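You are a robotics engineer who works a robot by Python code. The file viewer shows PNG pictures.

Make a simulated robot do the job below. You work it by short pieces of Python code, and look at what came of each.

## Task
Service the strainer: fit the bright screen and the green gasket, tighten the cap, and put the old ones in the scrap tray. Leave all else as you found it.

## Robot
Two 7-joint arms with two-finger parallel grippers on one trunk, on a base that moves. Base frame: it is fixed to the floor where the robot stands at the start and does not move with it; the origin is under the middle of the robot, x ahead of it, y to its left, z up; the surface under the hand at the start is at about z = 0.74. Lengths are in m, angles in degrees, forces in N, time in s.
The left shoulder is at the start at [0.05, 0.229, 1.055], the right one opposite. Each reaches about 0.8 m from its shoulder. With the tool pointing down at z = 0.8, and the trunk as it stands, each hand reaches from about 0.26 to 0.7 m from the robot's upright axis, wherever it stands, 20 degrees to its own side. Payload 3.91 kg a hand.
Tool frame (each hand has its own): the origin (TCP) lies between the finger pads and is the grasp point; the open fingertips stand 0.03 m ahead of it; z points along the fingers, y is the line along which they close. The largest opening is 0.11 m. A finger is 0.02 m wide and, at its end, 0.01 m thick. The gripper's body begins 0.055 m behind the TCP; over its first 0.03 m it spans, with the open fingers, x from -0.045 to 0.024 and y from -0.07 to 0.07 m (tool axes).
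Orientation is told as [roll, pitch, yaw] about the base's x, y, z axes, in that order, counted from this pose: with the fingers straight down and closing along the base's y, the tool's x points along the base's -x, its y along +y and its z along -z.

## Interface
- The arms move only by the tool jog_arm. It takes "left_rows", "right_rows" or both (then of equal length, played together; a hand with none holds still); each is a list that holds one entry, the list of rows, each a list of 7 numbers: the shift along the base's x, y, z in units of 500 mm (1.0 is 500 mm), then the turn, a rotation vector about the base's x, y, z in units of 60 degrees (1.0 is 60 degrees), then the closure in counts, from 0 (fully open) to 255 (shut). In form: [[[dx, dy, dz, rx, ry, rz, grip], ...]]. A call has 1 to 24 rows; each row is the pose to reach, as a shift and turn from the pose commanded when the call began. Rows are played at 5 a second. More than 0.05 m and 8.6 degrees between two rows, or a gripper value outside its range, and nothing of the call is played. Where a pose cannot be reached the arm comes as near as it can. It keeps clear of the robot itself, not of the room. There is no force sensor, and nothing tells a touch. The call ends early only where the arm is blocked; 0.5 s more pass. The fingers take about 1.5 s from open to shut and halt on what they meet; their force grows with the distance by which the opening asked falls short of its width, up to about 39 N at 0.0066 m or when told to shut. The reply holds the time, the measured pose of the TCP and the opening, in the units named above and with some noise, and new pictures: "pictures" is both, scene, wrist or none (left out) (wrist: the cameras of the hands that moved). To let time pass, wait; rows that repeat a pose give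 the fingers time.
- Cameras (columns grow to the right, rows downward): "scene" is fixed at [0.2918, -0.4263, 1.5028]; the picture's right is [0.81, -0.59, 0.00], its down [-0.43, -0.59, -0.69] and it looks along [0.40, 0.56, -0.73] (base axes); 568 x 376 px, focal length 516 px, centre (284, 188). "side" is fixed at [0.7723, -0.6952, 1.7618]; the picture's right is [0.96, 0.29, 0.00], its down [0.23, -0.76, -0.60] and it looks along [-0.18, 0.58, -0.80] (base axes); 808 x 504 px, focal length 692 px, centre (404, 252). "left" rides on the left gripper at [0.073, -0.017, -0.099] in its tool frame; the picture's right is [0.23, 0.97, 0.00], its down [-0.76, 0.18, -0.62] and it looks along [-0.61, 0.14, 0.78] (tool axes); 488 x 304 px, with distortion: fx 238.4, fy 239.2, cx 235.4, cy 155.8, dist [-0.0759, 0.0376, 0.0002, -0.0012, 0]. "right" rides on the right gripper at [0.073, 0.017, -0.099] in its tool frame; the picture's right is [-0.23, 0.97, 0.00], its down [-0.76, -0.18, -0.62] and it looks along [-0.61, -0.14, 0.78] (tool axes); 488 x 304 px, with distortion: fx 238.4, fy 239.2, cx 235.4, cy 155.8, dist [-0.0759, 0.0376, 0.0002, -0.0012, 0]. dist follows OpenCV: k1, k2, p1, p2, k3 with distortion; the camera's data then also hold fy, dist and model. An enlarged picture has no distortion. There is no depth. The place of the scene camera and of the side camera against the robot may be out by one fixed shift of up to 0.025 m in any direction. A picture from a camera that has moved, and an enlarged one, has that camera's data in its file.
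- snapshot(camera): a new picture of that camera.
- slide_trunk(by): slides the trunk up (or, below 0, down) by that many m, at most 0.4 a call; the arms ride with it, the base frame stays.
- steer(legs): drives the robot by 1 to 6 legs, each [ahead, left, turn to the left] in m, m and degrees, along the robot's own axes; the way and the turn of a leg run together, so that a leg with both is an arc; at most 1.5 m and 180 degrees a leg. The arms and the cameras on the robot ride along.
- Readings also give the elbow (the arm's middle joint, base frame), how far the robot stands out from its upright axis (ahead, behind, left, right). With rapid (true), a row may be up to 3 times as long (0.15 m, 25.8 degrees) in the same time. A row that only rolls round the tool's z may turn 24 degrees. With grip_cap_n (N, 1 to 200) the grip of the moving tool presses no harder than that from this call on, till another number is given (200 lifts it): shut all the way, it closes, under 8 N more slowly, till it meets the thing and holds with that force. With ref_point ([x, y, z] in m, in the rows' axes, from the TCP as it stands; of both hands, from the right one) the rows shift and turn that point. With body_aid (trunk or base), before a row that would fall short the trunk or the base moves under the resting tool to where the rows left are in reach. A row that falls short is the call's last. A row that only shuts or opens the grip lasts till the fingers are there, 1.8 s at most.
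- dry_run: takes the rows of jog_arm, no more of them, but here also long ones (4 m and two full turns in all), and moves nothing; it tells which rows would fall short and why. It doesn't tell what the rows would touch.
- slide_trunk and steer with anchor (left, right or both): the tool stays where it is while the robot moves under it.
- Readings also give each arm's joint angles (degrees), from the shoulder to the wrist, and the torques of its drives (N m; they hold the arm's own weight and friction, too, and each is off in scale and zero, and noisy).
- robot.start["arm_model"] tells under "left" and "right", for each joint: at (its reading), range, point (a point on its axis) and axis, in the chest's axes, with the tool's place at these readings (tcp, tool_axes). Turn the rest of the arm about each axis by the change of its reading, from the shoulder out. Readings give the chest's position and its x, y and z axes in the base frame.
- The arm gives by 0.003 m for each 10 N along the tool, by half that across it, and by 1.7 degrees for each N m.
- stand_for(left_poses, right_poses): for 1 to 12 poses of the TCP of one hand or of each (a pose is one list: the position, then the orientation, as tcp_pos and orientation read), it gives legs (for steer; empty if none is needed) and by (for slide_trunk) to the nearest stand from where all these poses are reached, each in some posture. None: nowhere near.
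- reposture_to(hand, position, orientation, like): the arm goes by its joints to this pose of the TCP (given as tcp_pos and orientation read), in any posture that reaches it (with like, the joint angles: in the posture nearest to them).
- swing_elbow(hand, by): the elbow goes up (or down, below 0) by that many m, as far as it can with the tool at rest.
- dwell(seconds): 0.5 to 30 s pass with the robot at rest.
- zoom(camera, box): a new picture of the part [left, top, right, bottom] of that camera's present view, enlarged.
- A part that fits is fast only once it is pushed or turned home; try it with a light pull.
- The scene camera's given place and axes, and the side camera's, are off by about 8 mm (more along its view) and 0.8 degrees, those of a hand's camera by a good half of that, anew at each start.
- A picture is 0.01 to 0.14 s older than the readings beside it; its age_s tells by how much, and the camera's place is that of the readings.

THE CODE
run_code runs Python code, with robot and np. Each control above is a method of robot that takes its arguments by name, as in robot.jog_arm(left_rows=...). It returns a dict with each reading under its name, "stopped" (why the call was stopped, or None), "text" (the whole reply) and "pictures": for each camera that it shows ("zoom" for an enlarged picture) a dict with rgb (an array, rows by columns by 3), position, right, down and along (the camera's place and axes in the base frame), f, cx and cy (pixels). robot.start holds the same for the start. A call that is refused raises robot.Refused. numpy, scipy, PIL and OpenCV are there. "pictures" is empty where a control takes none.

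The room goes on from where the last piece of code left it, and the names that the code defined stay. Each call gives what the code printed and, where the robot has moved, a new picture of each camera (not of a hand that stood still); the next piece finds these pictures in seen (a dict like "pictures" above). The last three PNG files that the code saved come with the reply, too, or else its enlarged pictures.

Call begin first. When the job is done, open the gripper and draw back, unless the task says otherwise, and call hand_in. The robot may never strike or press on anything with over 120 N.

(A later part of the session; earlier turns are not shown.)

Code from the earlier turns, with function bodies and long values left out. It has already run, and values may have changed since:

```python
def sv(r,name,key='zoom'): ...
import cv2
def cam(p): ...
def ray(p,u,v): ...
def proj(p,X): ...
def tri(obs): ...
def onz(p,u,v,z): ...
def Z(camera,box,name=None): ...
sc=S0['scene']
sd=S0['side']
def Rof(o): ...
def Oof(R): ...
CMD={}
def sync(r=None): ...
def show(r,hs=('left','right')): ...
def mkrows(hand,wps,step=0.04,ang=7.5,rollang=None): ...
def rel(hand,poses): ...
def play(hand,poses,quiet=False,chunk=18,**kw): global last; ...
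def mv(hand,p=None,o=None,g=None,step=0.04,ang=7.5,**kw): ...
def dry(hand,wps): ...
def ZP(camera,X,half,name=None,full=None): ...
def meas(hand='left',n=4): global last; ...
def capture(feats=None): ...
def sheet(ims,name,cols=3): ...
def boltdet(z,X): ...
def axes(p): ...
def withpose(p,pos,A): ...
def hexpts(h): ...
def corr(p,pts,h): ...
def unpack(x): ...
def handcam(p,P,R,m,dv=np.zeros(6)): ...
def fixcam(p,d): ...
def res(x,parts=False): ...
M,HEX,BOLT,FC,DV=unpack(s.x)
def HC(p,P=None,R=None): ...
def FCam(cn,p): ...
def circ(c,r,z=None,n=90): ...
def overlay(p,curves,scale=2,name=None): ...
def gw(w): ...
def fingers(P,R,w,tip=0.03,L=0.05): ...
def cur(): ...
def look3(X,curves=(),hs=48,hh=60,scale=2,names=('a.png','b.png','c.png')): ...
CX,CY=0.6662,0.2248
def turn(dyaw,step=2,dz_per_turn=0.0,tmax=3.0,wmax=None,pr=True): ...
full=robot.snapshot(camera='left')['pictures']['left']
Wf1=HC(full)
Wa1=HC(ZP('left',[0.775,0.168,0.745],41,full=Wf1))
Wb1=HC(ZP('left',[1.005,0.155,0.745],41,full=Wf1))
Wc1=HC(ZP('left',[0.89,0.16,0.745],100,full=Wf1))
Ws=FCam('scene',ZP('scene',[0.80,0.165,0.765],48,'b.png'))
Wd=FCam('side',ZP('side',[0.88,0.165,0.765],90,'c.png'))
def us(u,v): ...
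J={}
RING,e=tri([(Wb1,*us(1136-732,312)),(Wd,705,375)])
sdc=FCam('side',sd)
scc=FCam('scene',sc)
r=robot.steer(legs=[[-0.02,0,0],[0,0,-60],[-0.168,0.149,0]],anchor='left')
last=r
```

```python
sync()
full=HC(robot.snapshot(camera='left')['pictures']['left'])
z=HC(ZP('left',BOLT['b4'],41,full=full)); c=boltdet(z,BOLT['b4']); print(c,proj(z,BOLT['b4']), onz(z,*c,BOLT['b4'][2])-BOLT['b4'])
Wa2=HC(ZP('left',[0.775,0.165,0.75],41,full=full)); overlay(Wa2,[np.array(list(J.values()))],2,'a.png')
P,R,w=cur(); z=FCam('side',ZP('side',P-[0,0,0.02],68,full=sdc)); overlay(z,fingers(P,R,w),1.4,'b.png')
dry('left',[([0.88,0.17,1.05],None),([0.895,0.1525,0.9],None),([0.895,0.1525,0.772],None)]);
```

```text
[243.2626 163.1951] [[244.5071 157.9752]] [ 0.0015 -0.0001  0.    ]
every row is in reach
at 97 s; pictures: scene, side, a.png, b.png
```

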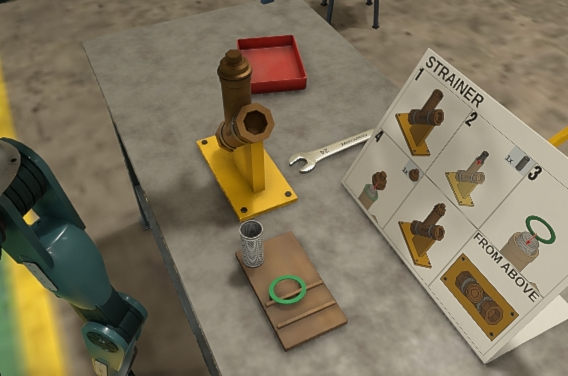

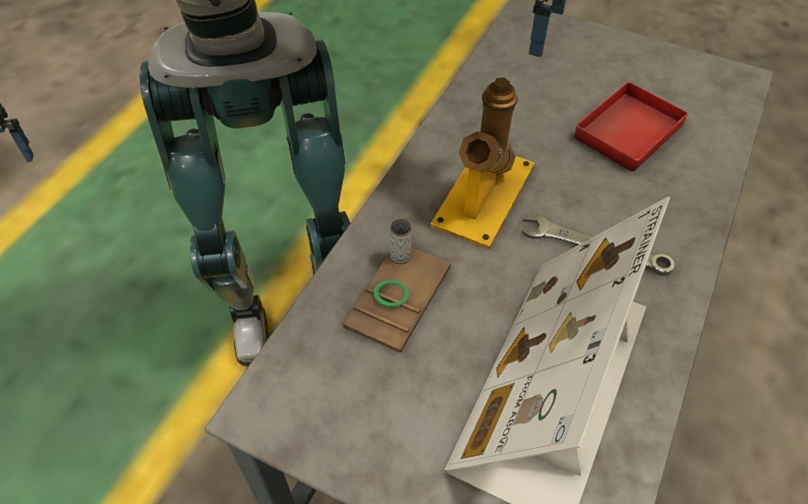

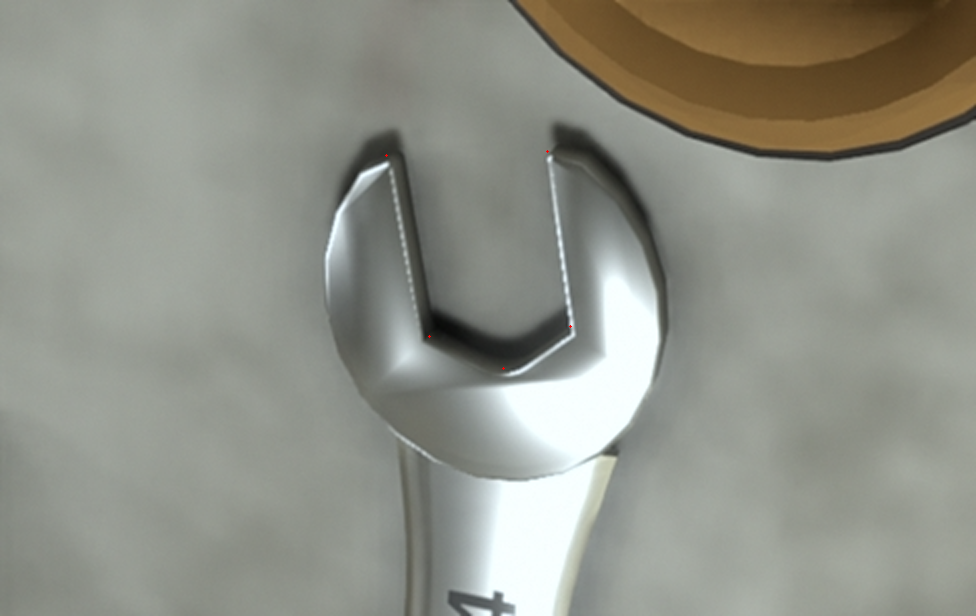

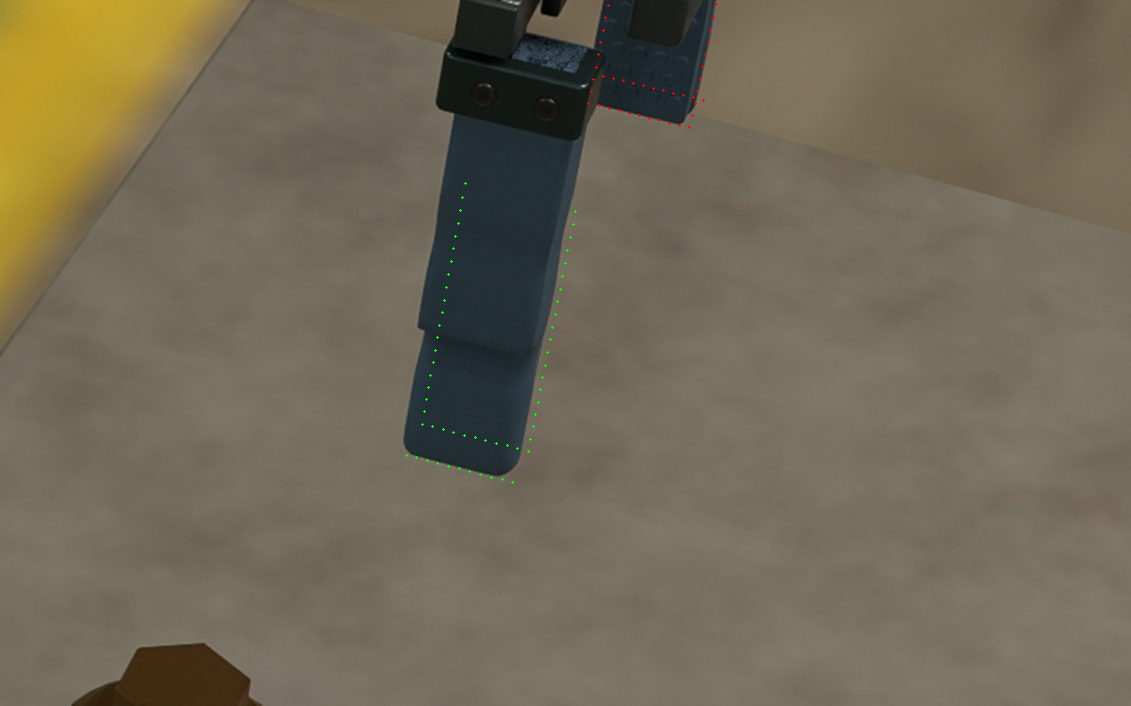

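```python
def segd(a,b,c):
    t=np.clip((c-a)@(b-a)/((b-a)@(b-a)),0,1); return np.linalg.norm(a+t*(b-a)-c)
def clear(r=None):
    r=r or last; ch=np.array(r['chest position']); A=np.array(r['chest axes']).T
    hd=np.radians(r['robot x, y, heading'][2]); sh=ch+np.array([0.05*np.cos(hd)-0.229*np.sin(hd),0.05*np.sin(hd)+0.229*np.cos(hd),0])
    el=np.array(r['left_elbow']); wr=np.array(r['left_tcp_pos'])-0.19*Rof(r['left_orientation'])[:,2]
    c=np.array([0.666,0.225,1.0]); print('shoulder',sh,'elbow',el,'d upper',round(segd(sh,el,c),3),'d fore',round(segd(el,wr,c),3))
r=robot.slide_trunk(by=-0.06,anchor='left'); last=r; sync(); show(r,['left']); clear()
mv('left',[0.87,0.19,1.10],[0,0,-6.5],g=gw(0.055)); clear()
mv('left',[0.89,0.175,0.95]); clear()
mv('left',[0.893,0.160,0.85]); clear()
full=HC(robot.snapshot(camera='left')['pictures']['left'])
Wc2=HC(ZP('left',[0.92,0.15,0.746],110,full=full)); overlay(Wc2,[],2,'a.png');
```

```text
left [0.7217 0.2505 1.1295] [-0.2  0.  -6.3] w 0.11 q [  99.   109.7  -73.8  118.2   99.5 -113.    64.9] tq [ 0.85 -1.42  5.1   0.02  0.    0.1   0.  ]
shoulder [0.3944 0.2854 1.2065] elbow [0.6154 0.5034 1.1987] d upper 0.309 d fore 0.3
left [0.8691 0.1894 1.1005] [ 0.   0.2 -6.3] w 0.0553 q [  91.8   88.3  -76.6   80.5   87.6 -105.2   46.7] tq [ 7.93 -0.17  6.46  1.01  0.04  0.06  0.02]
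shoulder [0.3942 0.2846 1.2093] elbow [0.6794 0.4103 1.2133] d upper 0.268 d fore 0.273
left [0.8901 0.1742 0.9494] [ 0.   0.  -6.3] w 0.0553 q [ 74.8  84.  -85.9  73.5  91.6 -79.   44.1] tq [ 9.89  3.44  6.95  0.53  0.02 -0.01  0.03]
shoulder [0.3941 0.2847 1.2093] elbow [0.688  0.3868 1.1901] d upper 0.243 d fore 0.212
left [0.8894 0.1592 0.8483] [ 0.   0.1 -6.3] w 0.0553 q [ 63.6  75.3 -89.2  64.1  95.2 -65.   42.4] tq [11.73  5.24  5.45 -0.18  0.04  0.05  0.09]
shoulder [0.3942 0.2846 1.2093] elbow [0.6923 0.3506 1.1657] d upper 0.208 d fore 0.163
at 102 s; pictures: scene, right, left, side, a.png
```

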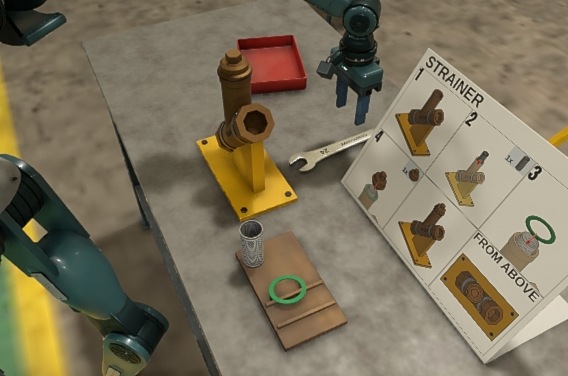

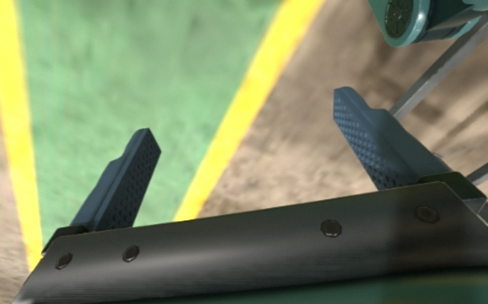

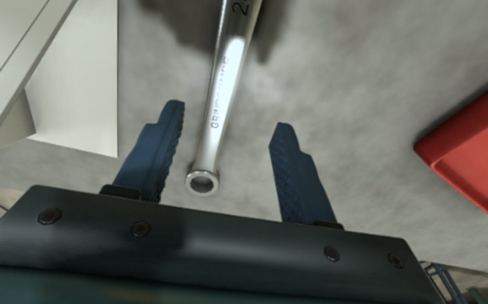

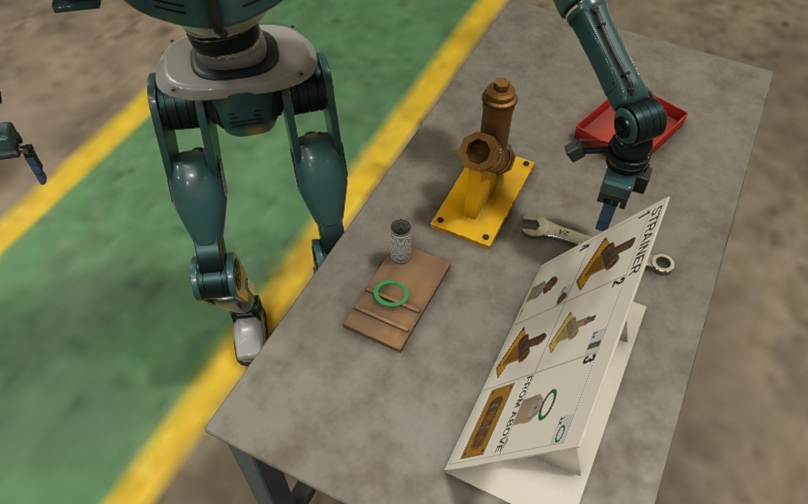

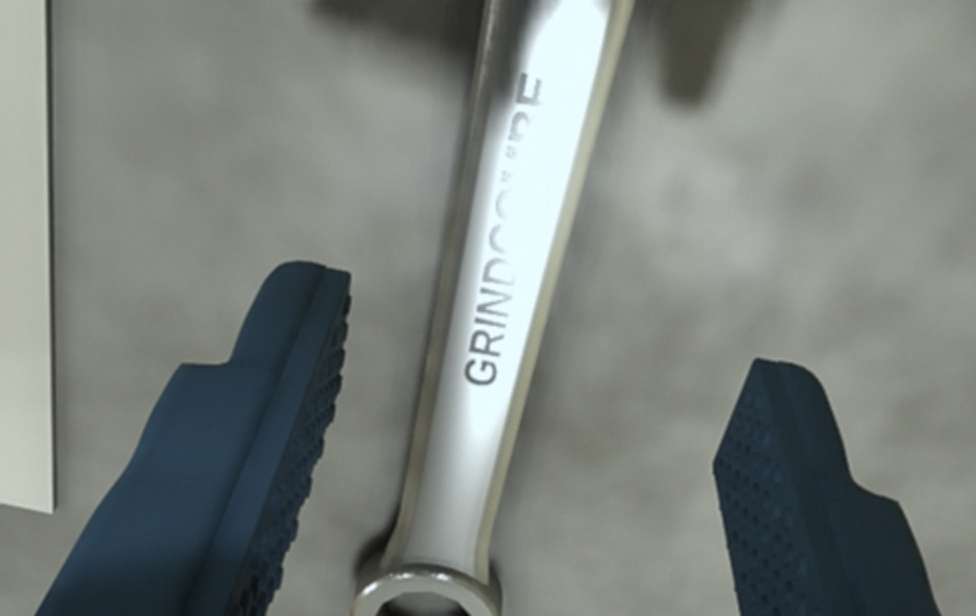

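```python
r=robot.dwell(seconds=1); last=r; show(r,['left'])
h2=lambda u,v:((u+.5)/2-.5,(v+.5)/2-.5)
for zz in(0.746,):
    Lp=[onz(Wc2,*h2(u,v),zz) for u,v in[(484,0),(440,270),(402,500)]]; Rp=[onz(Wc2,*h2(u,v),zz) for u,v in[(632,0),(560,270),(502,500)]]
    print(np.array(Lp),np.array(Rp))
    kl=np.polyfit([p[0] for p in Lp],[p[1] for p in Lp],1); kr=np.polyfit([p[0] for p in Rp],[p[1] for p in Rp],1)
    print(np.degrees(np.arctan([kl[0],kr[0]])),np.polyval(kl,0.893),np.polyval(kr,0.893))
print('prop edge',onz(Wc2,*h2(48,0),0.744),onz(Wc2,*h2(52,510),0.744))
```

```text
left [0.889  0.1589 0.8504] [ 0.   0.  -6.3] w 0.0553 q [ 63.7  75.5 -89.1  64.2  95.1 -64.9  42.5] tq [10.83  5.31  5.52 -0.21  0.06 -0.03 -0.06]
[[0.8579 0.1436 0.746 ]
 [0.9106 0.1382 0.746 ]
 [0.9728 0.1317 0.746 ]] [[0.8546 0.1697 0.746 ]
 [0.9076 0.163  0.746 ]
 [0.9699 0.1561 0.746 ]]
[-5.8968 -6.7219] 0.13996666732801433 0.16500036187230022
prop edge [0.8679 0.066  0.744 ] [0.9882 0.045  0.744 ]
at 103 s; pictures: scene, side
```

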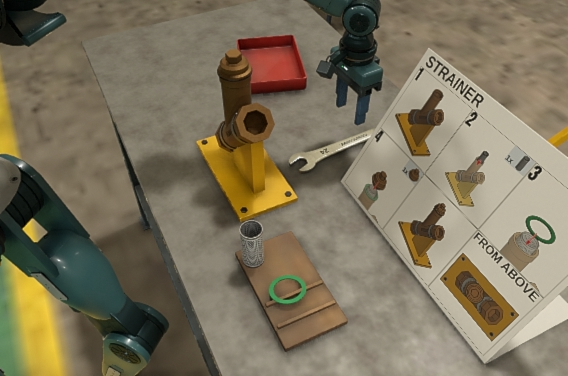

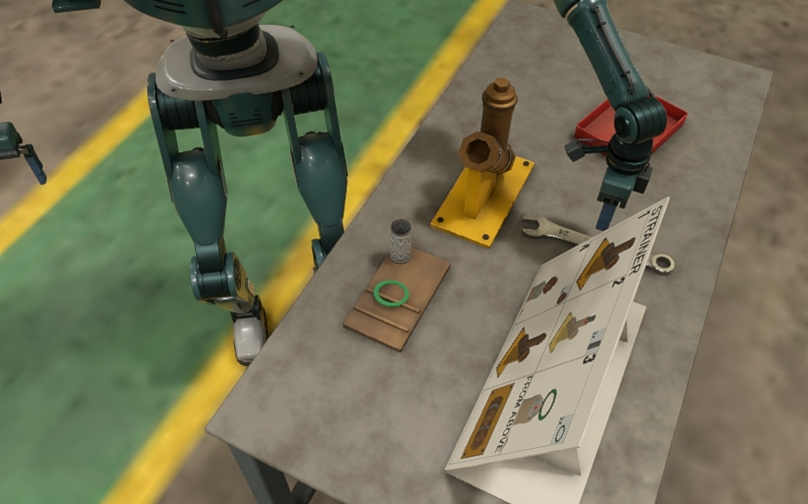

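```python
def shiftcmd(d): CMD['left']=(CMD['left'][0]+np.array(d),CMD['left'][1])
shiftcmd([-0.002,-0.0008,0])
mv('left',[0.890,0.1532,0.82],[0,0,-6.5],g=gw(0.045),step=0.02); r=mv('left',[0.890,0.1532,0.785],step=0.015); clear()
r=robot.dwell(seconds=0.5); last=r; show(r,['left'])
P,R,w=cur(); L=look3([0.89,0.153,0.755],fingers(P,R,w),hh=90)
```

```text
left [0.8894 0.1539 0.8197] [ 0.   0.  -6.3] w 0.0454 q [ 60.2  71.7 -89.3  59.6  96.5 -61.5  41.2] tq [11.71  5.95  5.09 -0.09 -0.04  0.08  0.02]
left [0.8917 0.1551 0.7852] [ 0.   0.  -6.3] w 0.0454 q [ 56.   67.2 -88.9  52.7  98.8 -58.1  37.7] tq [11.47  5.61  4.49 -0.99  0.11  0.05 -0.02]
shoulder [0.3941 0.2847 1.2093] elbow [0.6935 0.3195 1.1327] d upper 0.165 d fore 0.129
left [0.8914 0.1548 0.785 ] [ 0.   0.  -6.3] w 0.0454 q [ 56.   67.2 -88.9  52.8  98.8 -58.1  37.8] tq [12.42  6.23  4.87 -0.86  0.05  0.02  0.04]
at 106 s; pictures: scene, left, side, a.png, b.png, c.png
```

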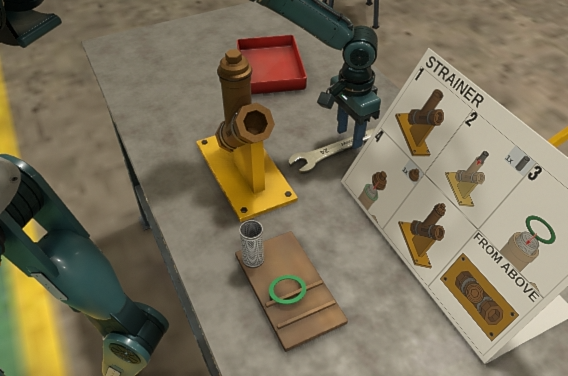

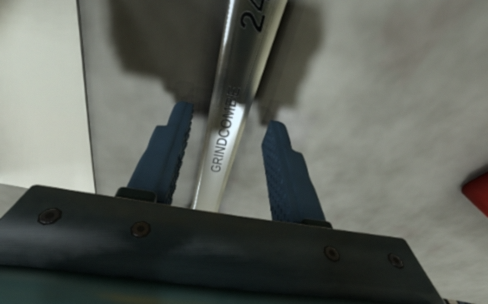

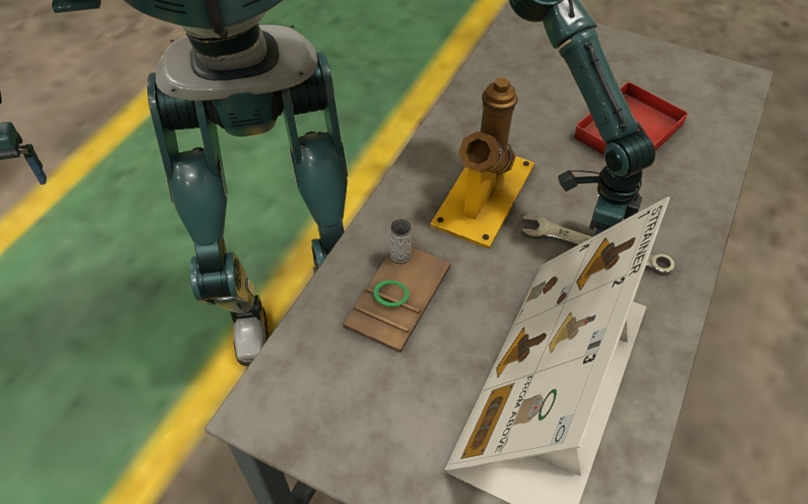

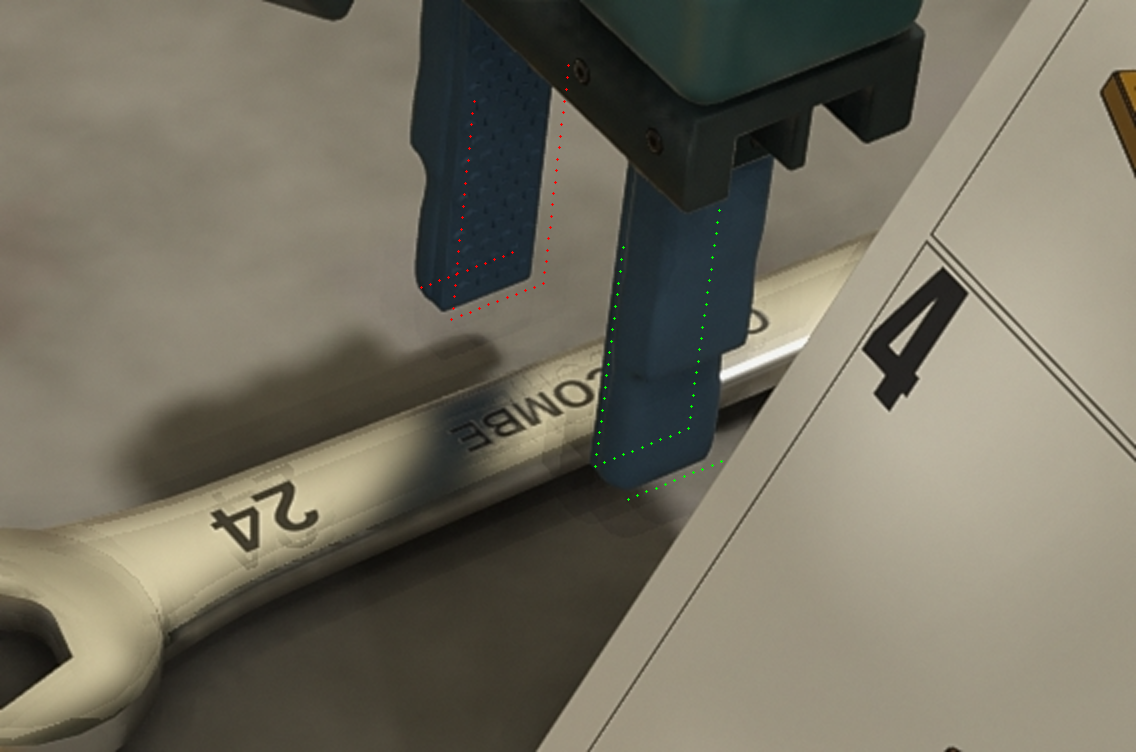

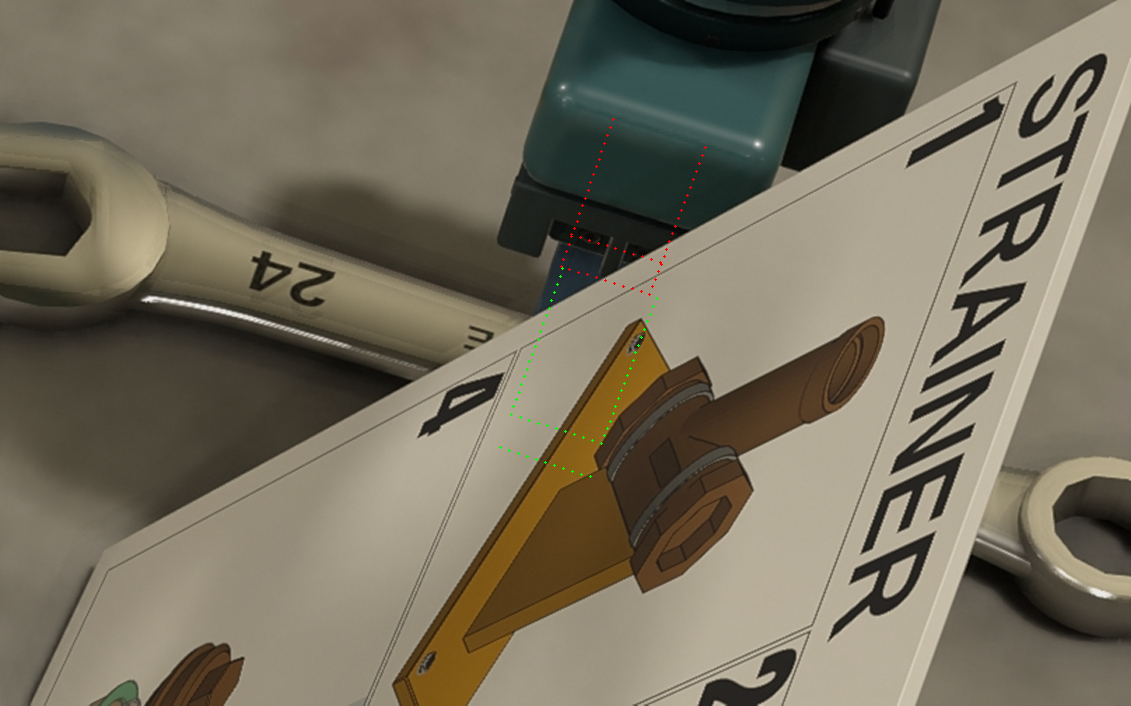

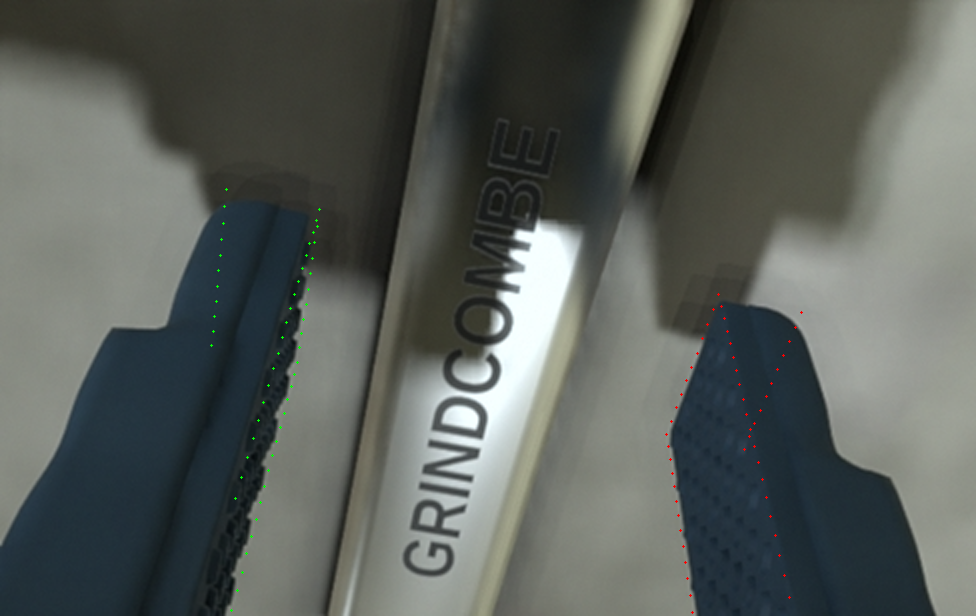

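```python
zc=L['left']; 
Lp=[onz(zc,*h2(u,v),0.7465) for u,v in[(437,0),(333,600)]]; Rp=[onz(zc,*h2(u,v),0.7465) for u,v in[(695,0),(497,610)]]
print((np.array(Lp)-P)@R,(np.array(Rp)-P)@R)
def tqavg(n=4):
    global last
    T=[]
    for i in range(n): r=robot.dwell(seconds=0.5); last=r; T.append(r['left_joint torques'])
    return np.mean(T,0)
for z in(0.777,0.774,0.772,0.771):
    mv('left',[0.890,0.1525,z],quiet=True); print(z,tqavg(3),last['left_tcp_pos'])
clear()
P,R,w=cur(); L=look3([0.89,0.153,0.745],[],hh=90)
```

```text
[[ 0.032  -0.0144  0.0385]
 [-0.0555 -0.0133  0.0385]] [[ 0.0382  0.0117  0.0385]
 [-0.052   0.0104  0.0385]]
0.777 [12.1967  6.5667  4.4667 -0.9167  0.06   -0.0133  0.03  ] [0.8923, 0.1535, 0.7776]
0.774 [12.0367  6.5767  4.4233 -1.05    0.0967 -0.01    0.0067] [0.8904, 0.1535, 0.7745]
0.772 [12.0833  6.3833  4.3    -0.8367  0.0733 -0.0433 -0.0033] [0.8917, 0.1522, 0.7714]
0.771 [12.1967  6.66    4.2833 -0.8633  0.0467 -0.02    0.0133] [0.8909, 0.1533, 0.7709]
shoulder [0.3942 0.2846 1.2093] elbow [0.6899 0.3105 1.1242] d upper 0.153 d fore 0.119
at 114 s; pictures: scene, left, side, a.png, b.png, c.png
```

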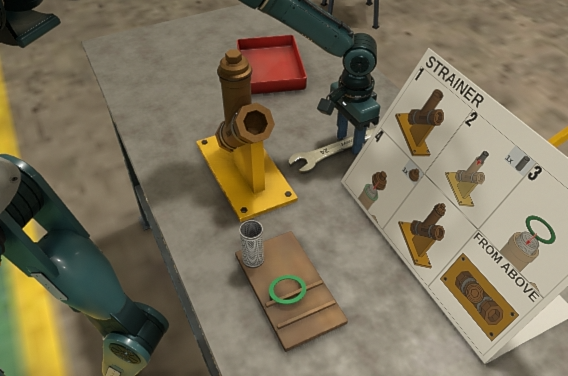

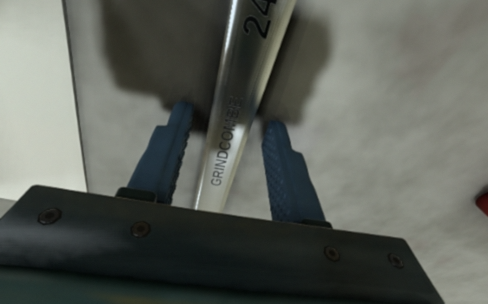

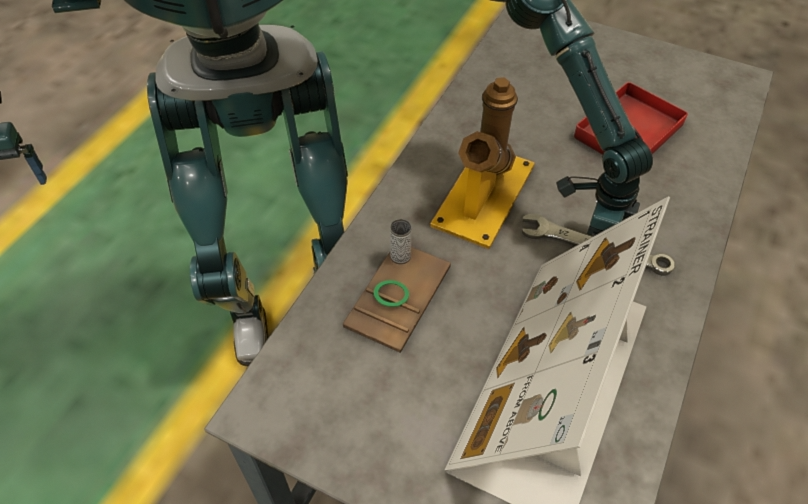

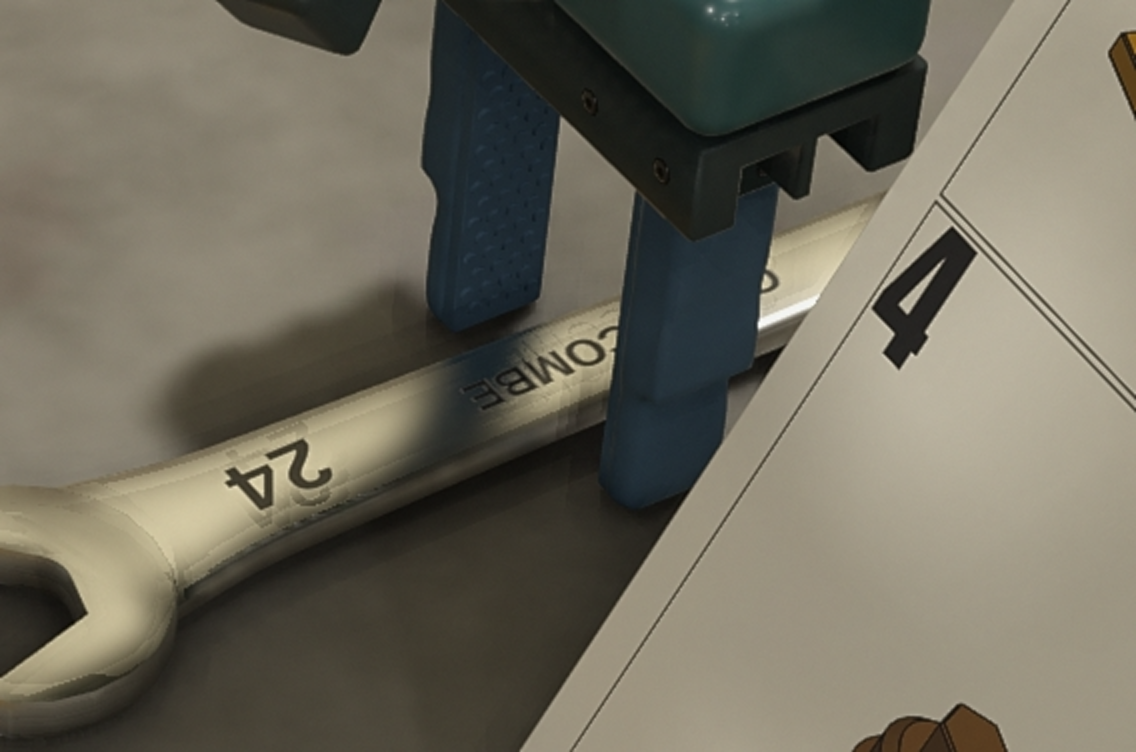

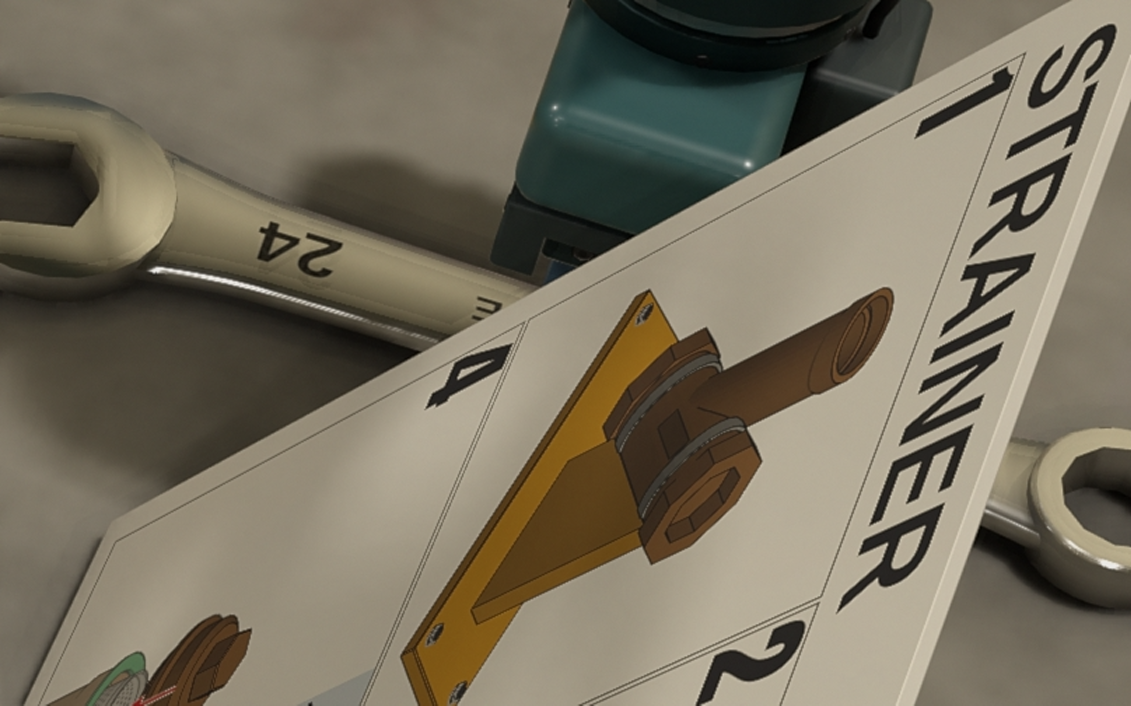

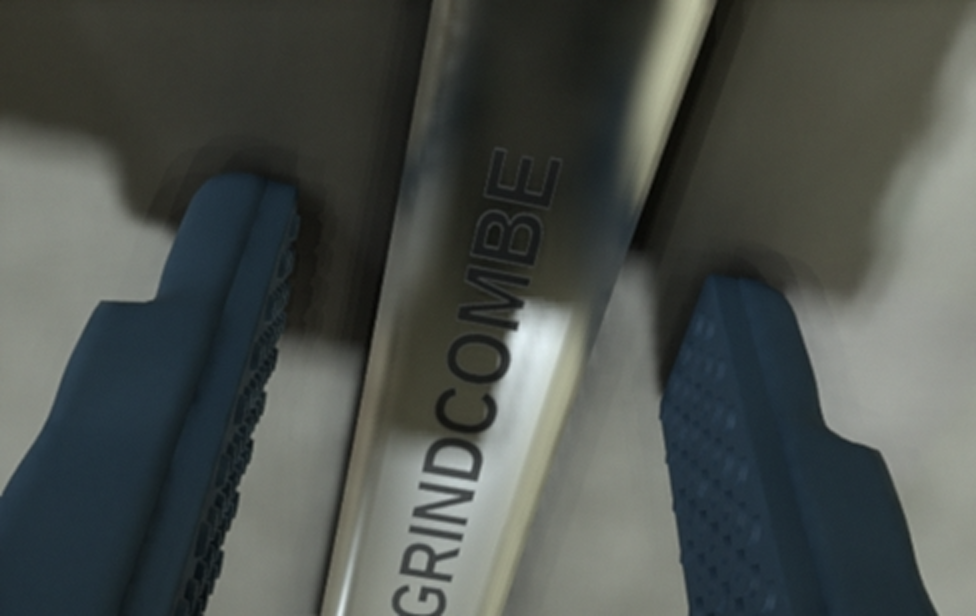

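```python
base=tqavg(4); print(base)
for z in(0.7703,0.7696,0.7689,0.7682):
    mv('left',[0.890,0.1522,z],quiet=True); t=tqavg(3); print(z,t-base,last['left_tcp_pos'])
    if np.linalg.norm((t-base)[:4])>1.2: break
ZT=z
```

```text
[12.1125  6.4875  4.4875 -1.0475  0.0675 -0.0475  0.0125]
0.7703 [-0.0325 -0.1108 -0.0942  0.0075 -0.0075  0.0242 -0.0158] [0.891, 0.1525, 0.7694]
0.7696 [-1.2692  0.2358 -0.7642 -0.2925 -0.1442  0.0042 -0.0058] [0.891, 0.1521, 0.7706]
at 120 s; pictures: scene, side
```

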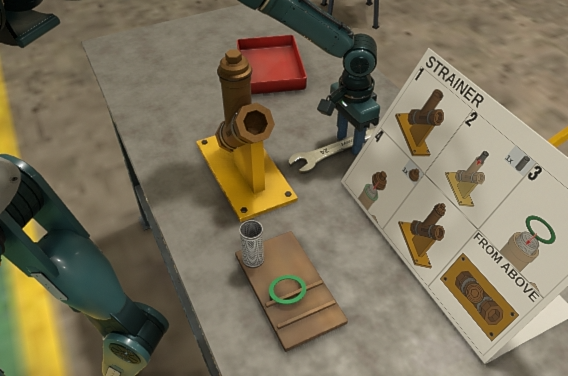

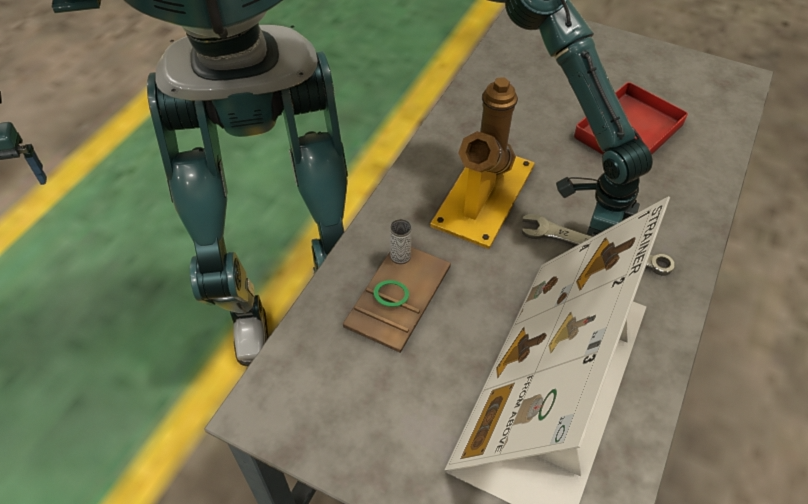

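```python
mv('left',[0.890,0.1522,0.7708],quiet=True); mv('left',g=255); t0=tqavg(2)
WPICK=(CMD['left'][0].copy(),CMD['left'][1].copy())
mv('left',[0.890,0.1522,0.79],step=0.007); print(tqavg(3)-base)
L=look3([0.85,0.158,0.765],[],hs=70,hh=90)
```

```text
left [0.8918 0.1529 0.771 ] [ 0.   0.  -6.3] w 0.0244 q [ 54.3  65.1 -88.4  49.7  99.6 -56.9  36.4] tq [11.99  6.43  4.01 -0.84  0.05  0.    0.06]
left [0.8916 0.1532 0.7895] [ 0.  -0.1 -6.3] w 0.0244 q [ 56.2  67.6 -88.   53.6  97.8 -58.8  38.4] tq [13.55  7.01  5.51 -0.9   0.09 -0.11  0.01]
[ 0.8808 -0.0508  0.5092 -0.0392  0.0192  0.0175 -0.0258]
at 125 s; pictures: scene, left, side, a.png, b.png, c.png
```

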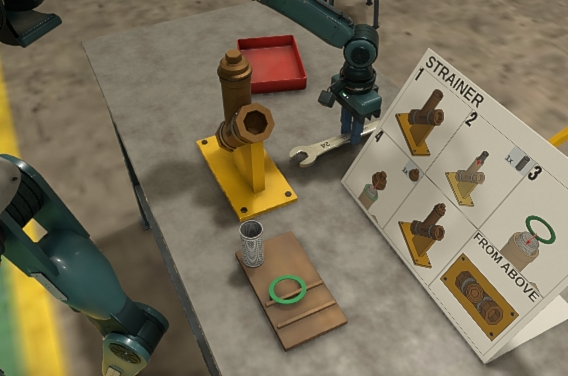

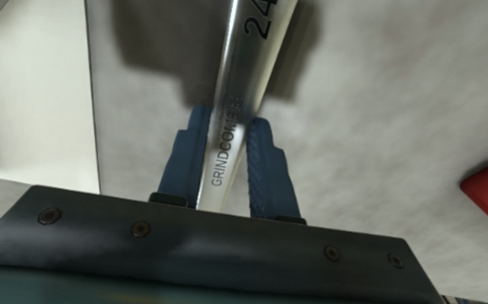

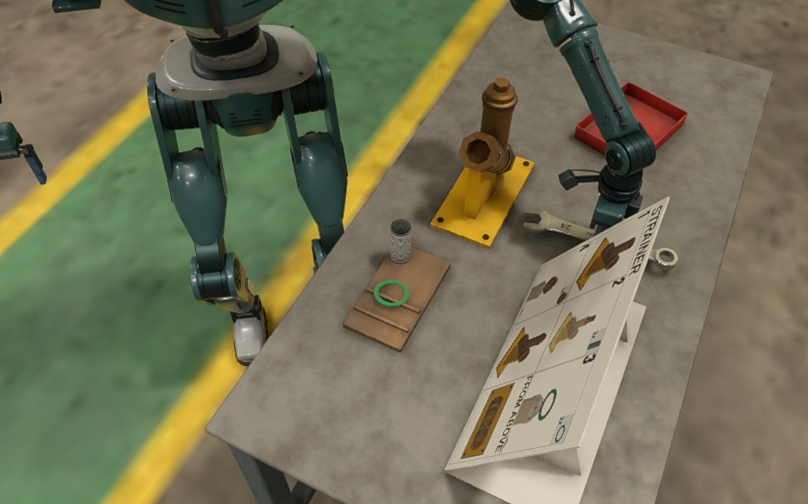

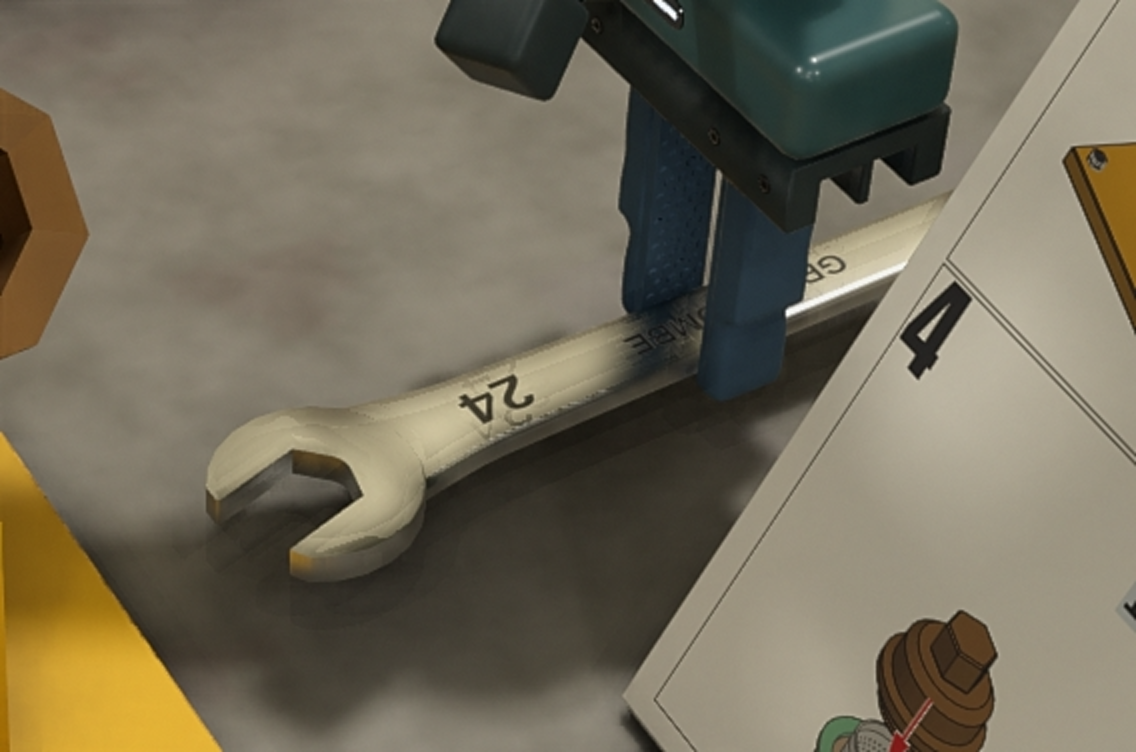

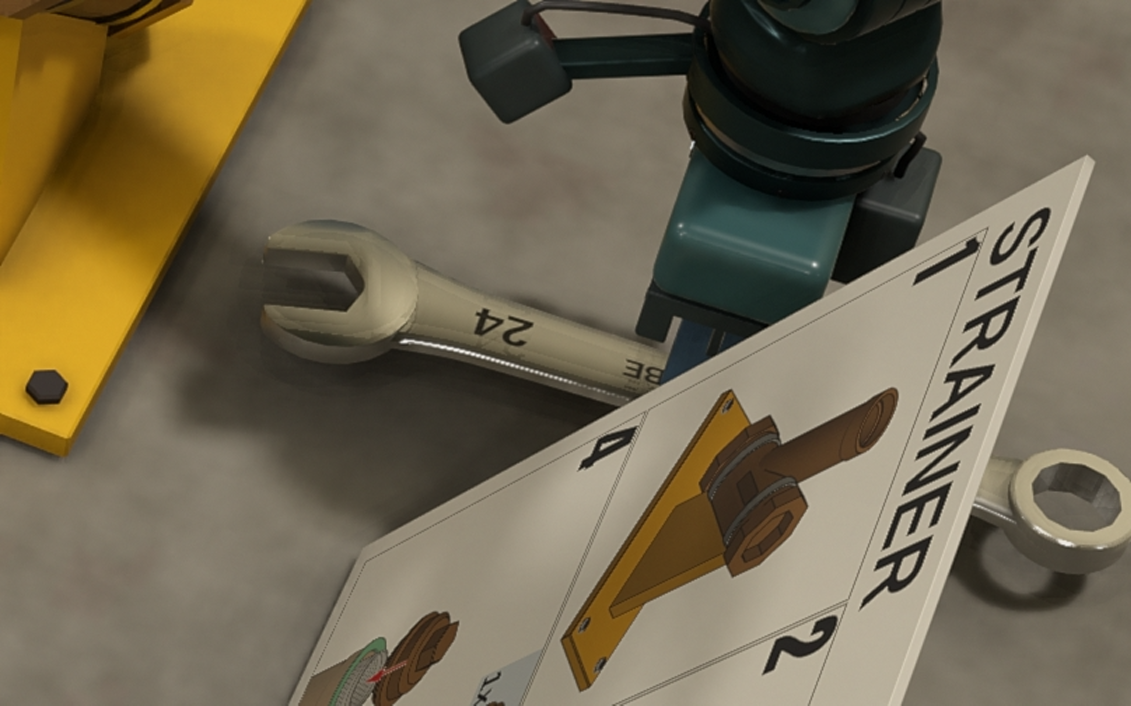

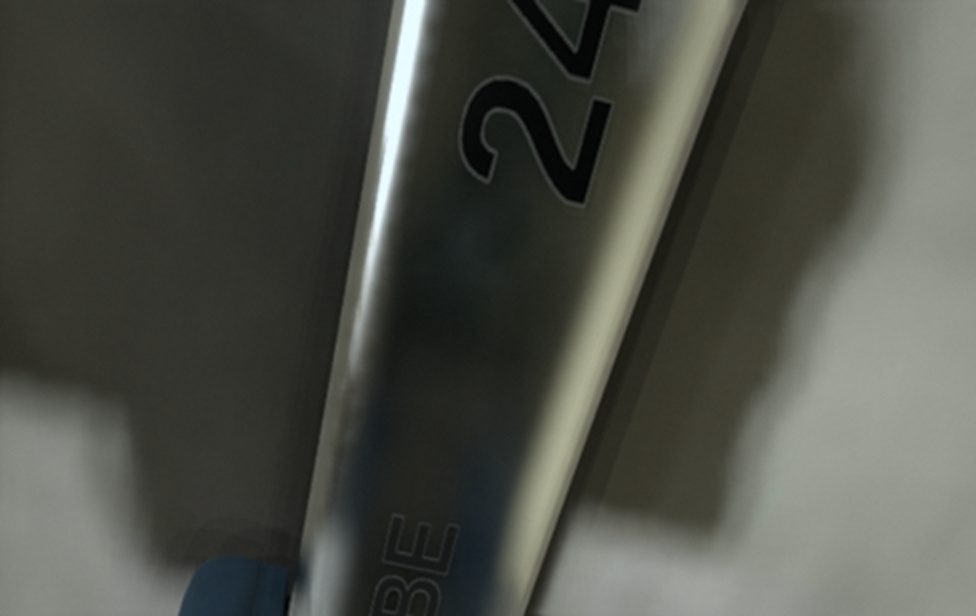

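```python
mv('left',[0.890,0.160,0.85],step=0.02,quiet=True); mv('left',[0.885,0.20,0.96],step=0.025,quiet=True); mv('left',[0.875,0.24,1.04],[0,0,5],step=0.025,ang=4); clear()
Pp=np.array([0.891,0.1525,0.7708]); Rp_=Rof([0,0,-6.4])
JT={n:(v-Pp)@Rp_ for n,v in J.items()}; RT=(RING-Pp)@Rp_; print(JT,RT)
u=lambda a:np.array([np.cos(np.radians(a)),np.sin(np.radians(a)),0])
hc=np.array([0.1232,-0.0027,0.0258])
def tcp_for(center,yaw,hc): return np.array(center)-Rof([0,0,yaw])@hc
mv('left',tcp_for(np.array([0.666,0.2248,1.004])+0.05*u(20.5),5,hc),step=0.02); tqavg(1)
P,R,w=cur(); L=look3([0.69,0.235,1.005],[np.array([P+R@v for v in JT.values()]),hexpts(HEX)],hh=90)
```

```text
left [0.8772 0.2414 1.0401] [ 0.1 -0.2  4.8] w 0.0244 q [ 72.6  96.9 -70.4  82.6  91.5 -92.6  52.1] tq [ 6.84  3.17  7.69  0.15  0.04 -0.15 -0.09]
shoulder [0.3947 0.2848 1.2043] elbow [0.6588 0.4483 1.215 ] d upper 0.286 d fore 0.272
{'tA': array([0.1435, 0.0042, 0.0208]), 'hA': array([0.1186, 0.0108, 0.0204]), 'mid': array([0.1098, 0.001 , 0.0194]), 'hB': array([ 0.1113, -0.0115,  0.0215]), 'tB': array([ 0.1372, -0.0203,  0.0204])} [-0.1179  0.0009  0.014 ]
left [0.8367 0.2567 1.0296] [ 0.2 -0.2  4.8] w 0.0244 q [ 73.9 104.3 -74.9  94.5  93.6 -89.2  56.6] tq [ 4.52  2.94  7.3  -0.43  0.22 -0.12 -0.04]
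left not in view
at 130 s; pictures: scene, left, side, a.png, b.png
```

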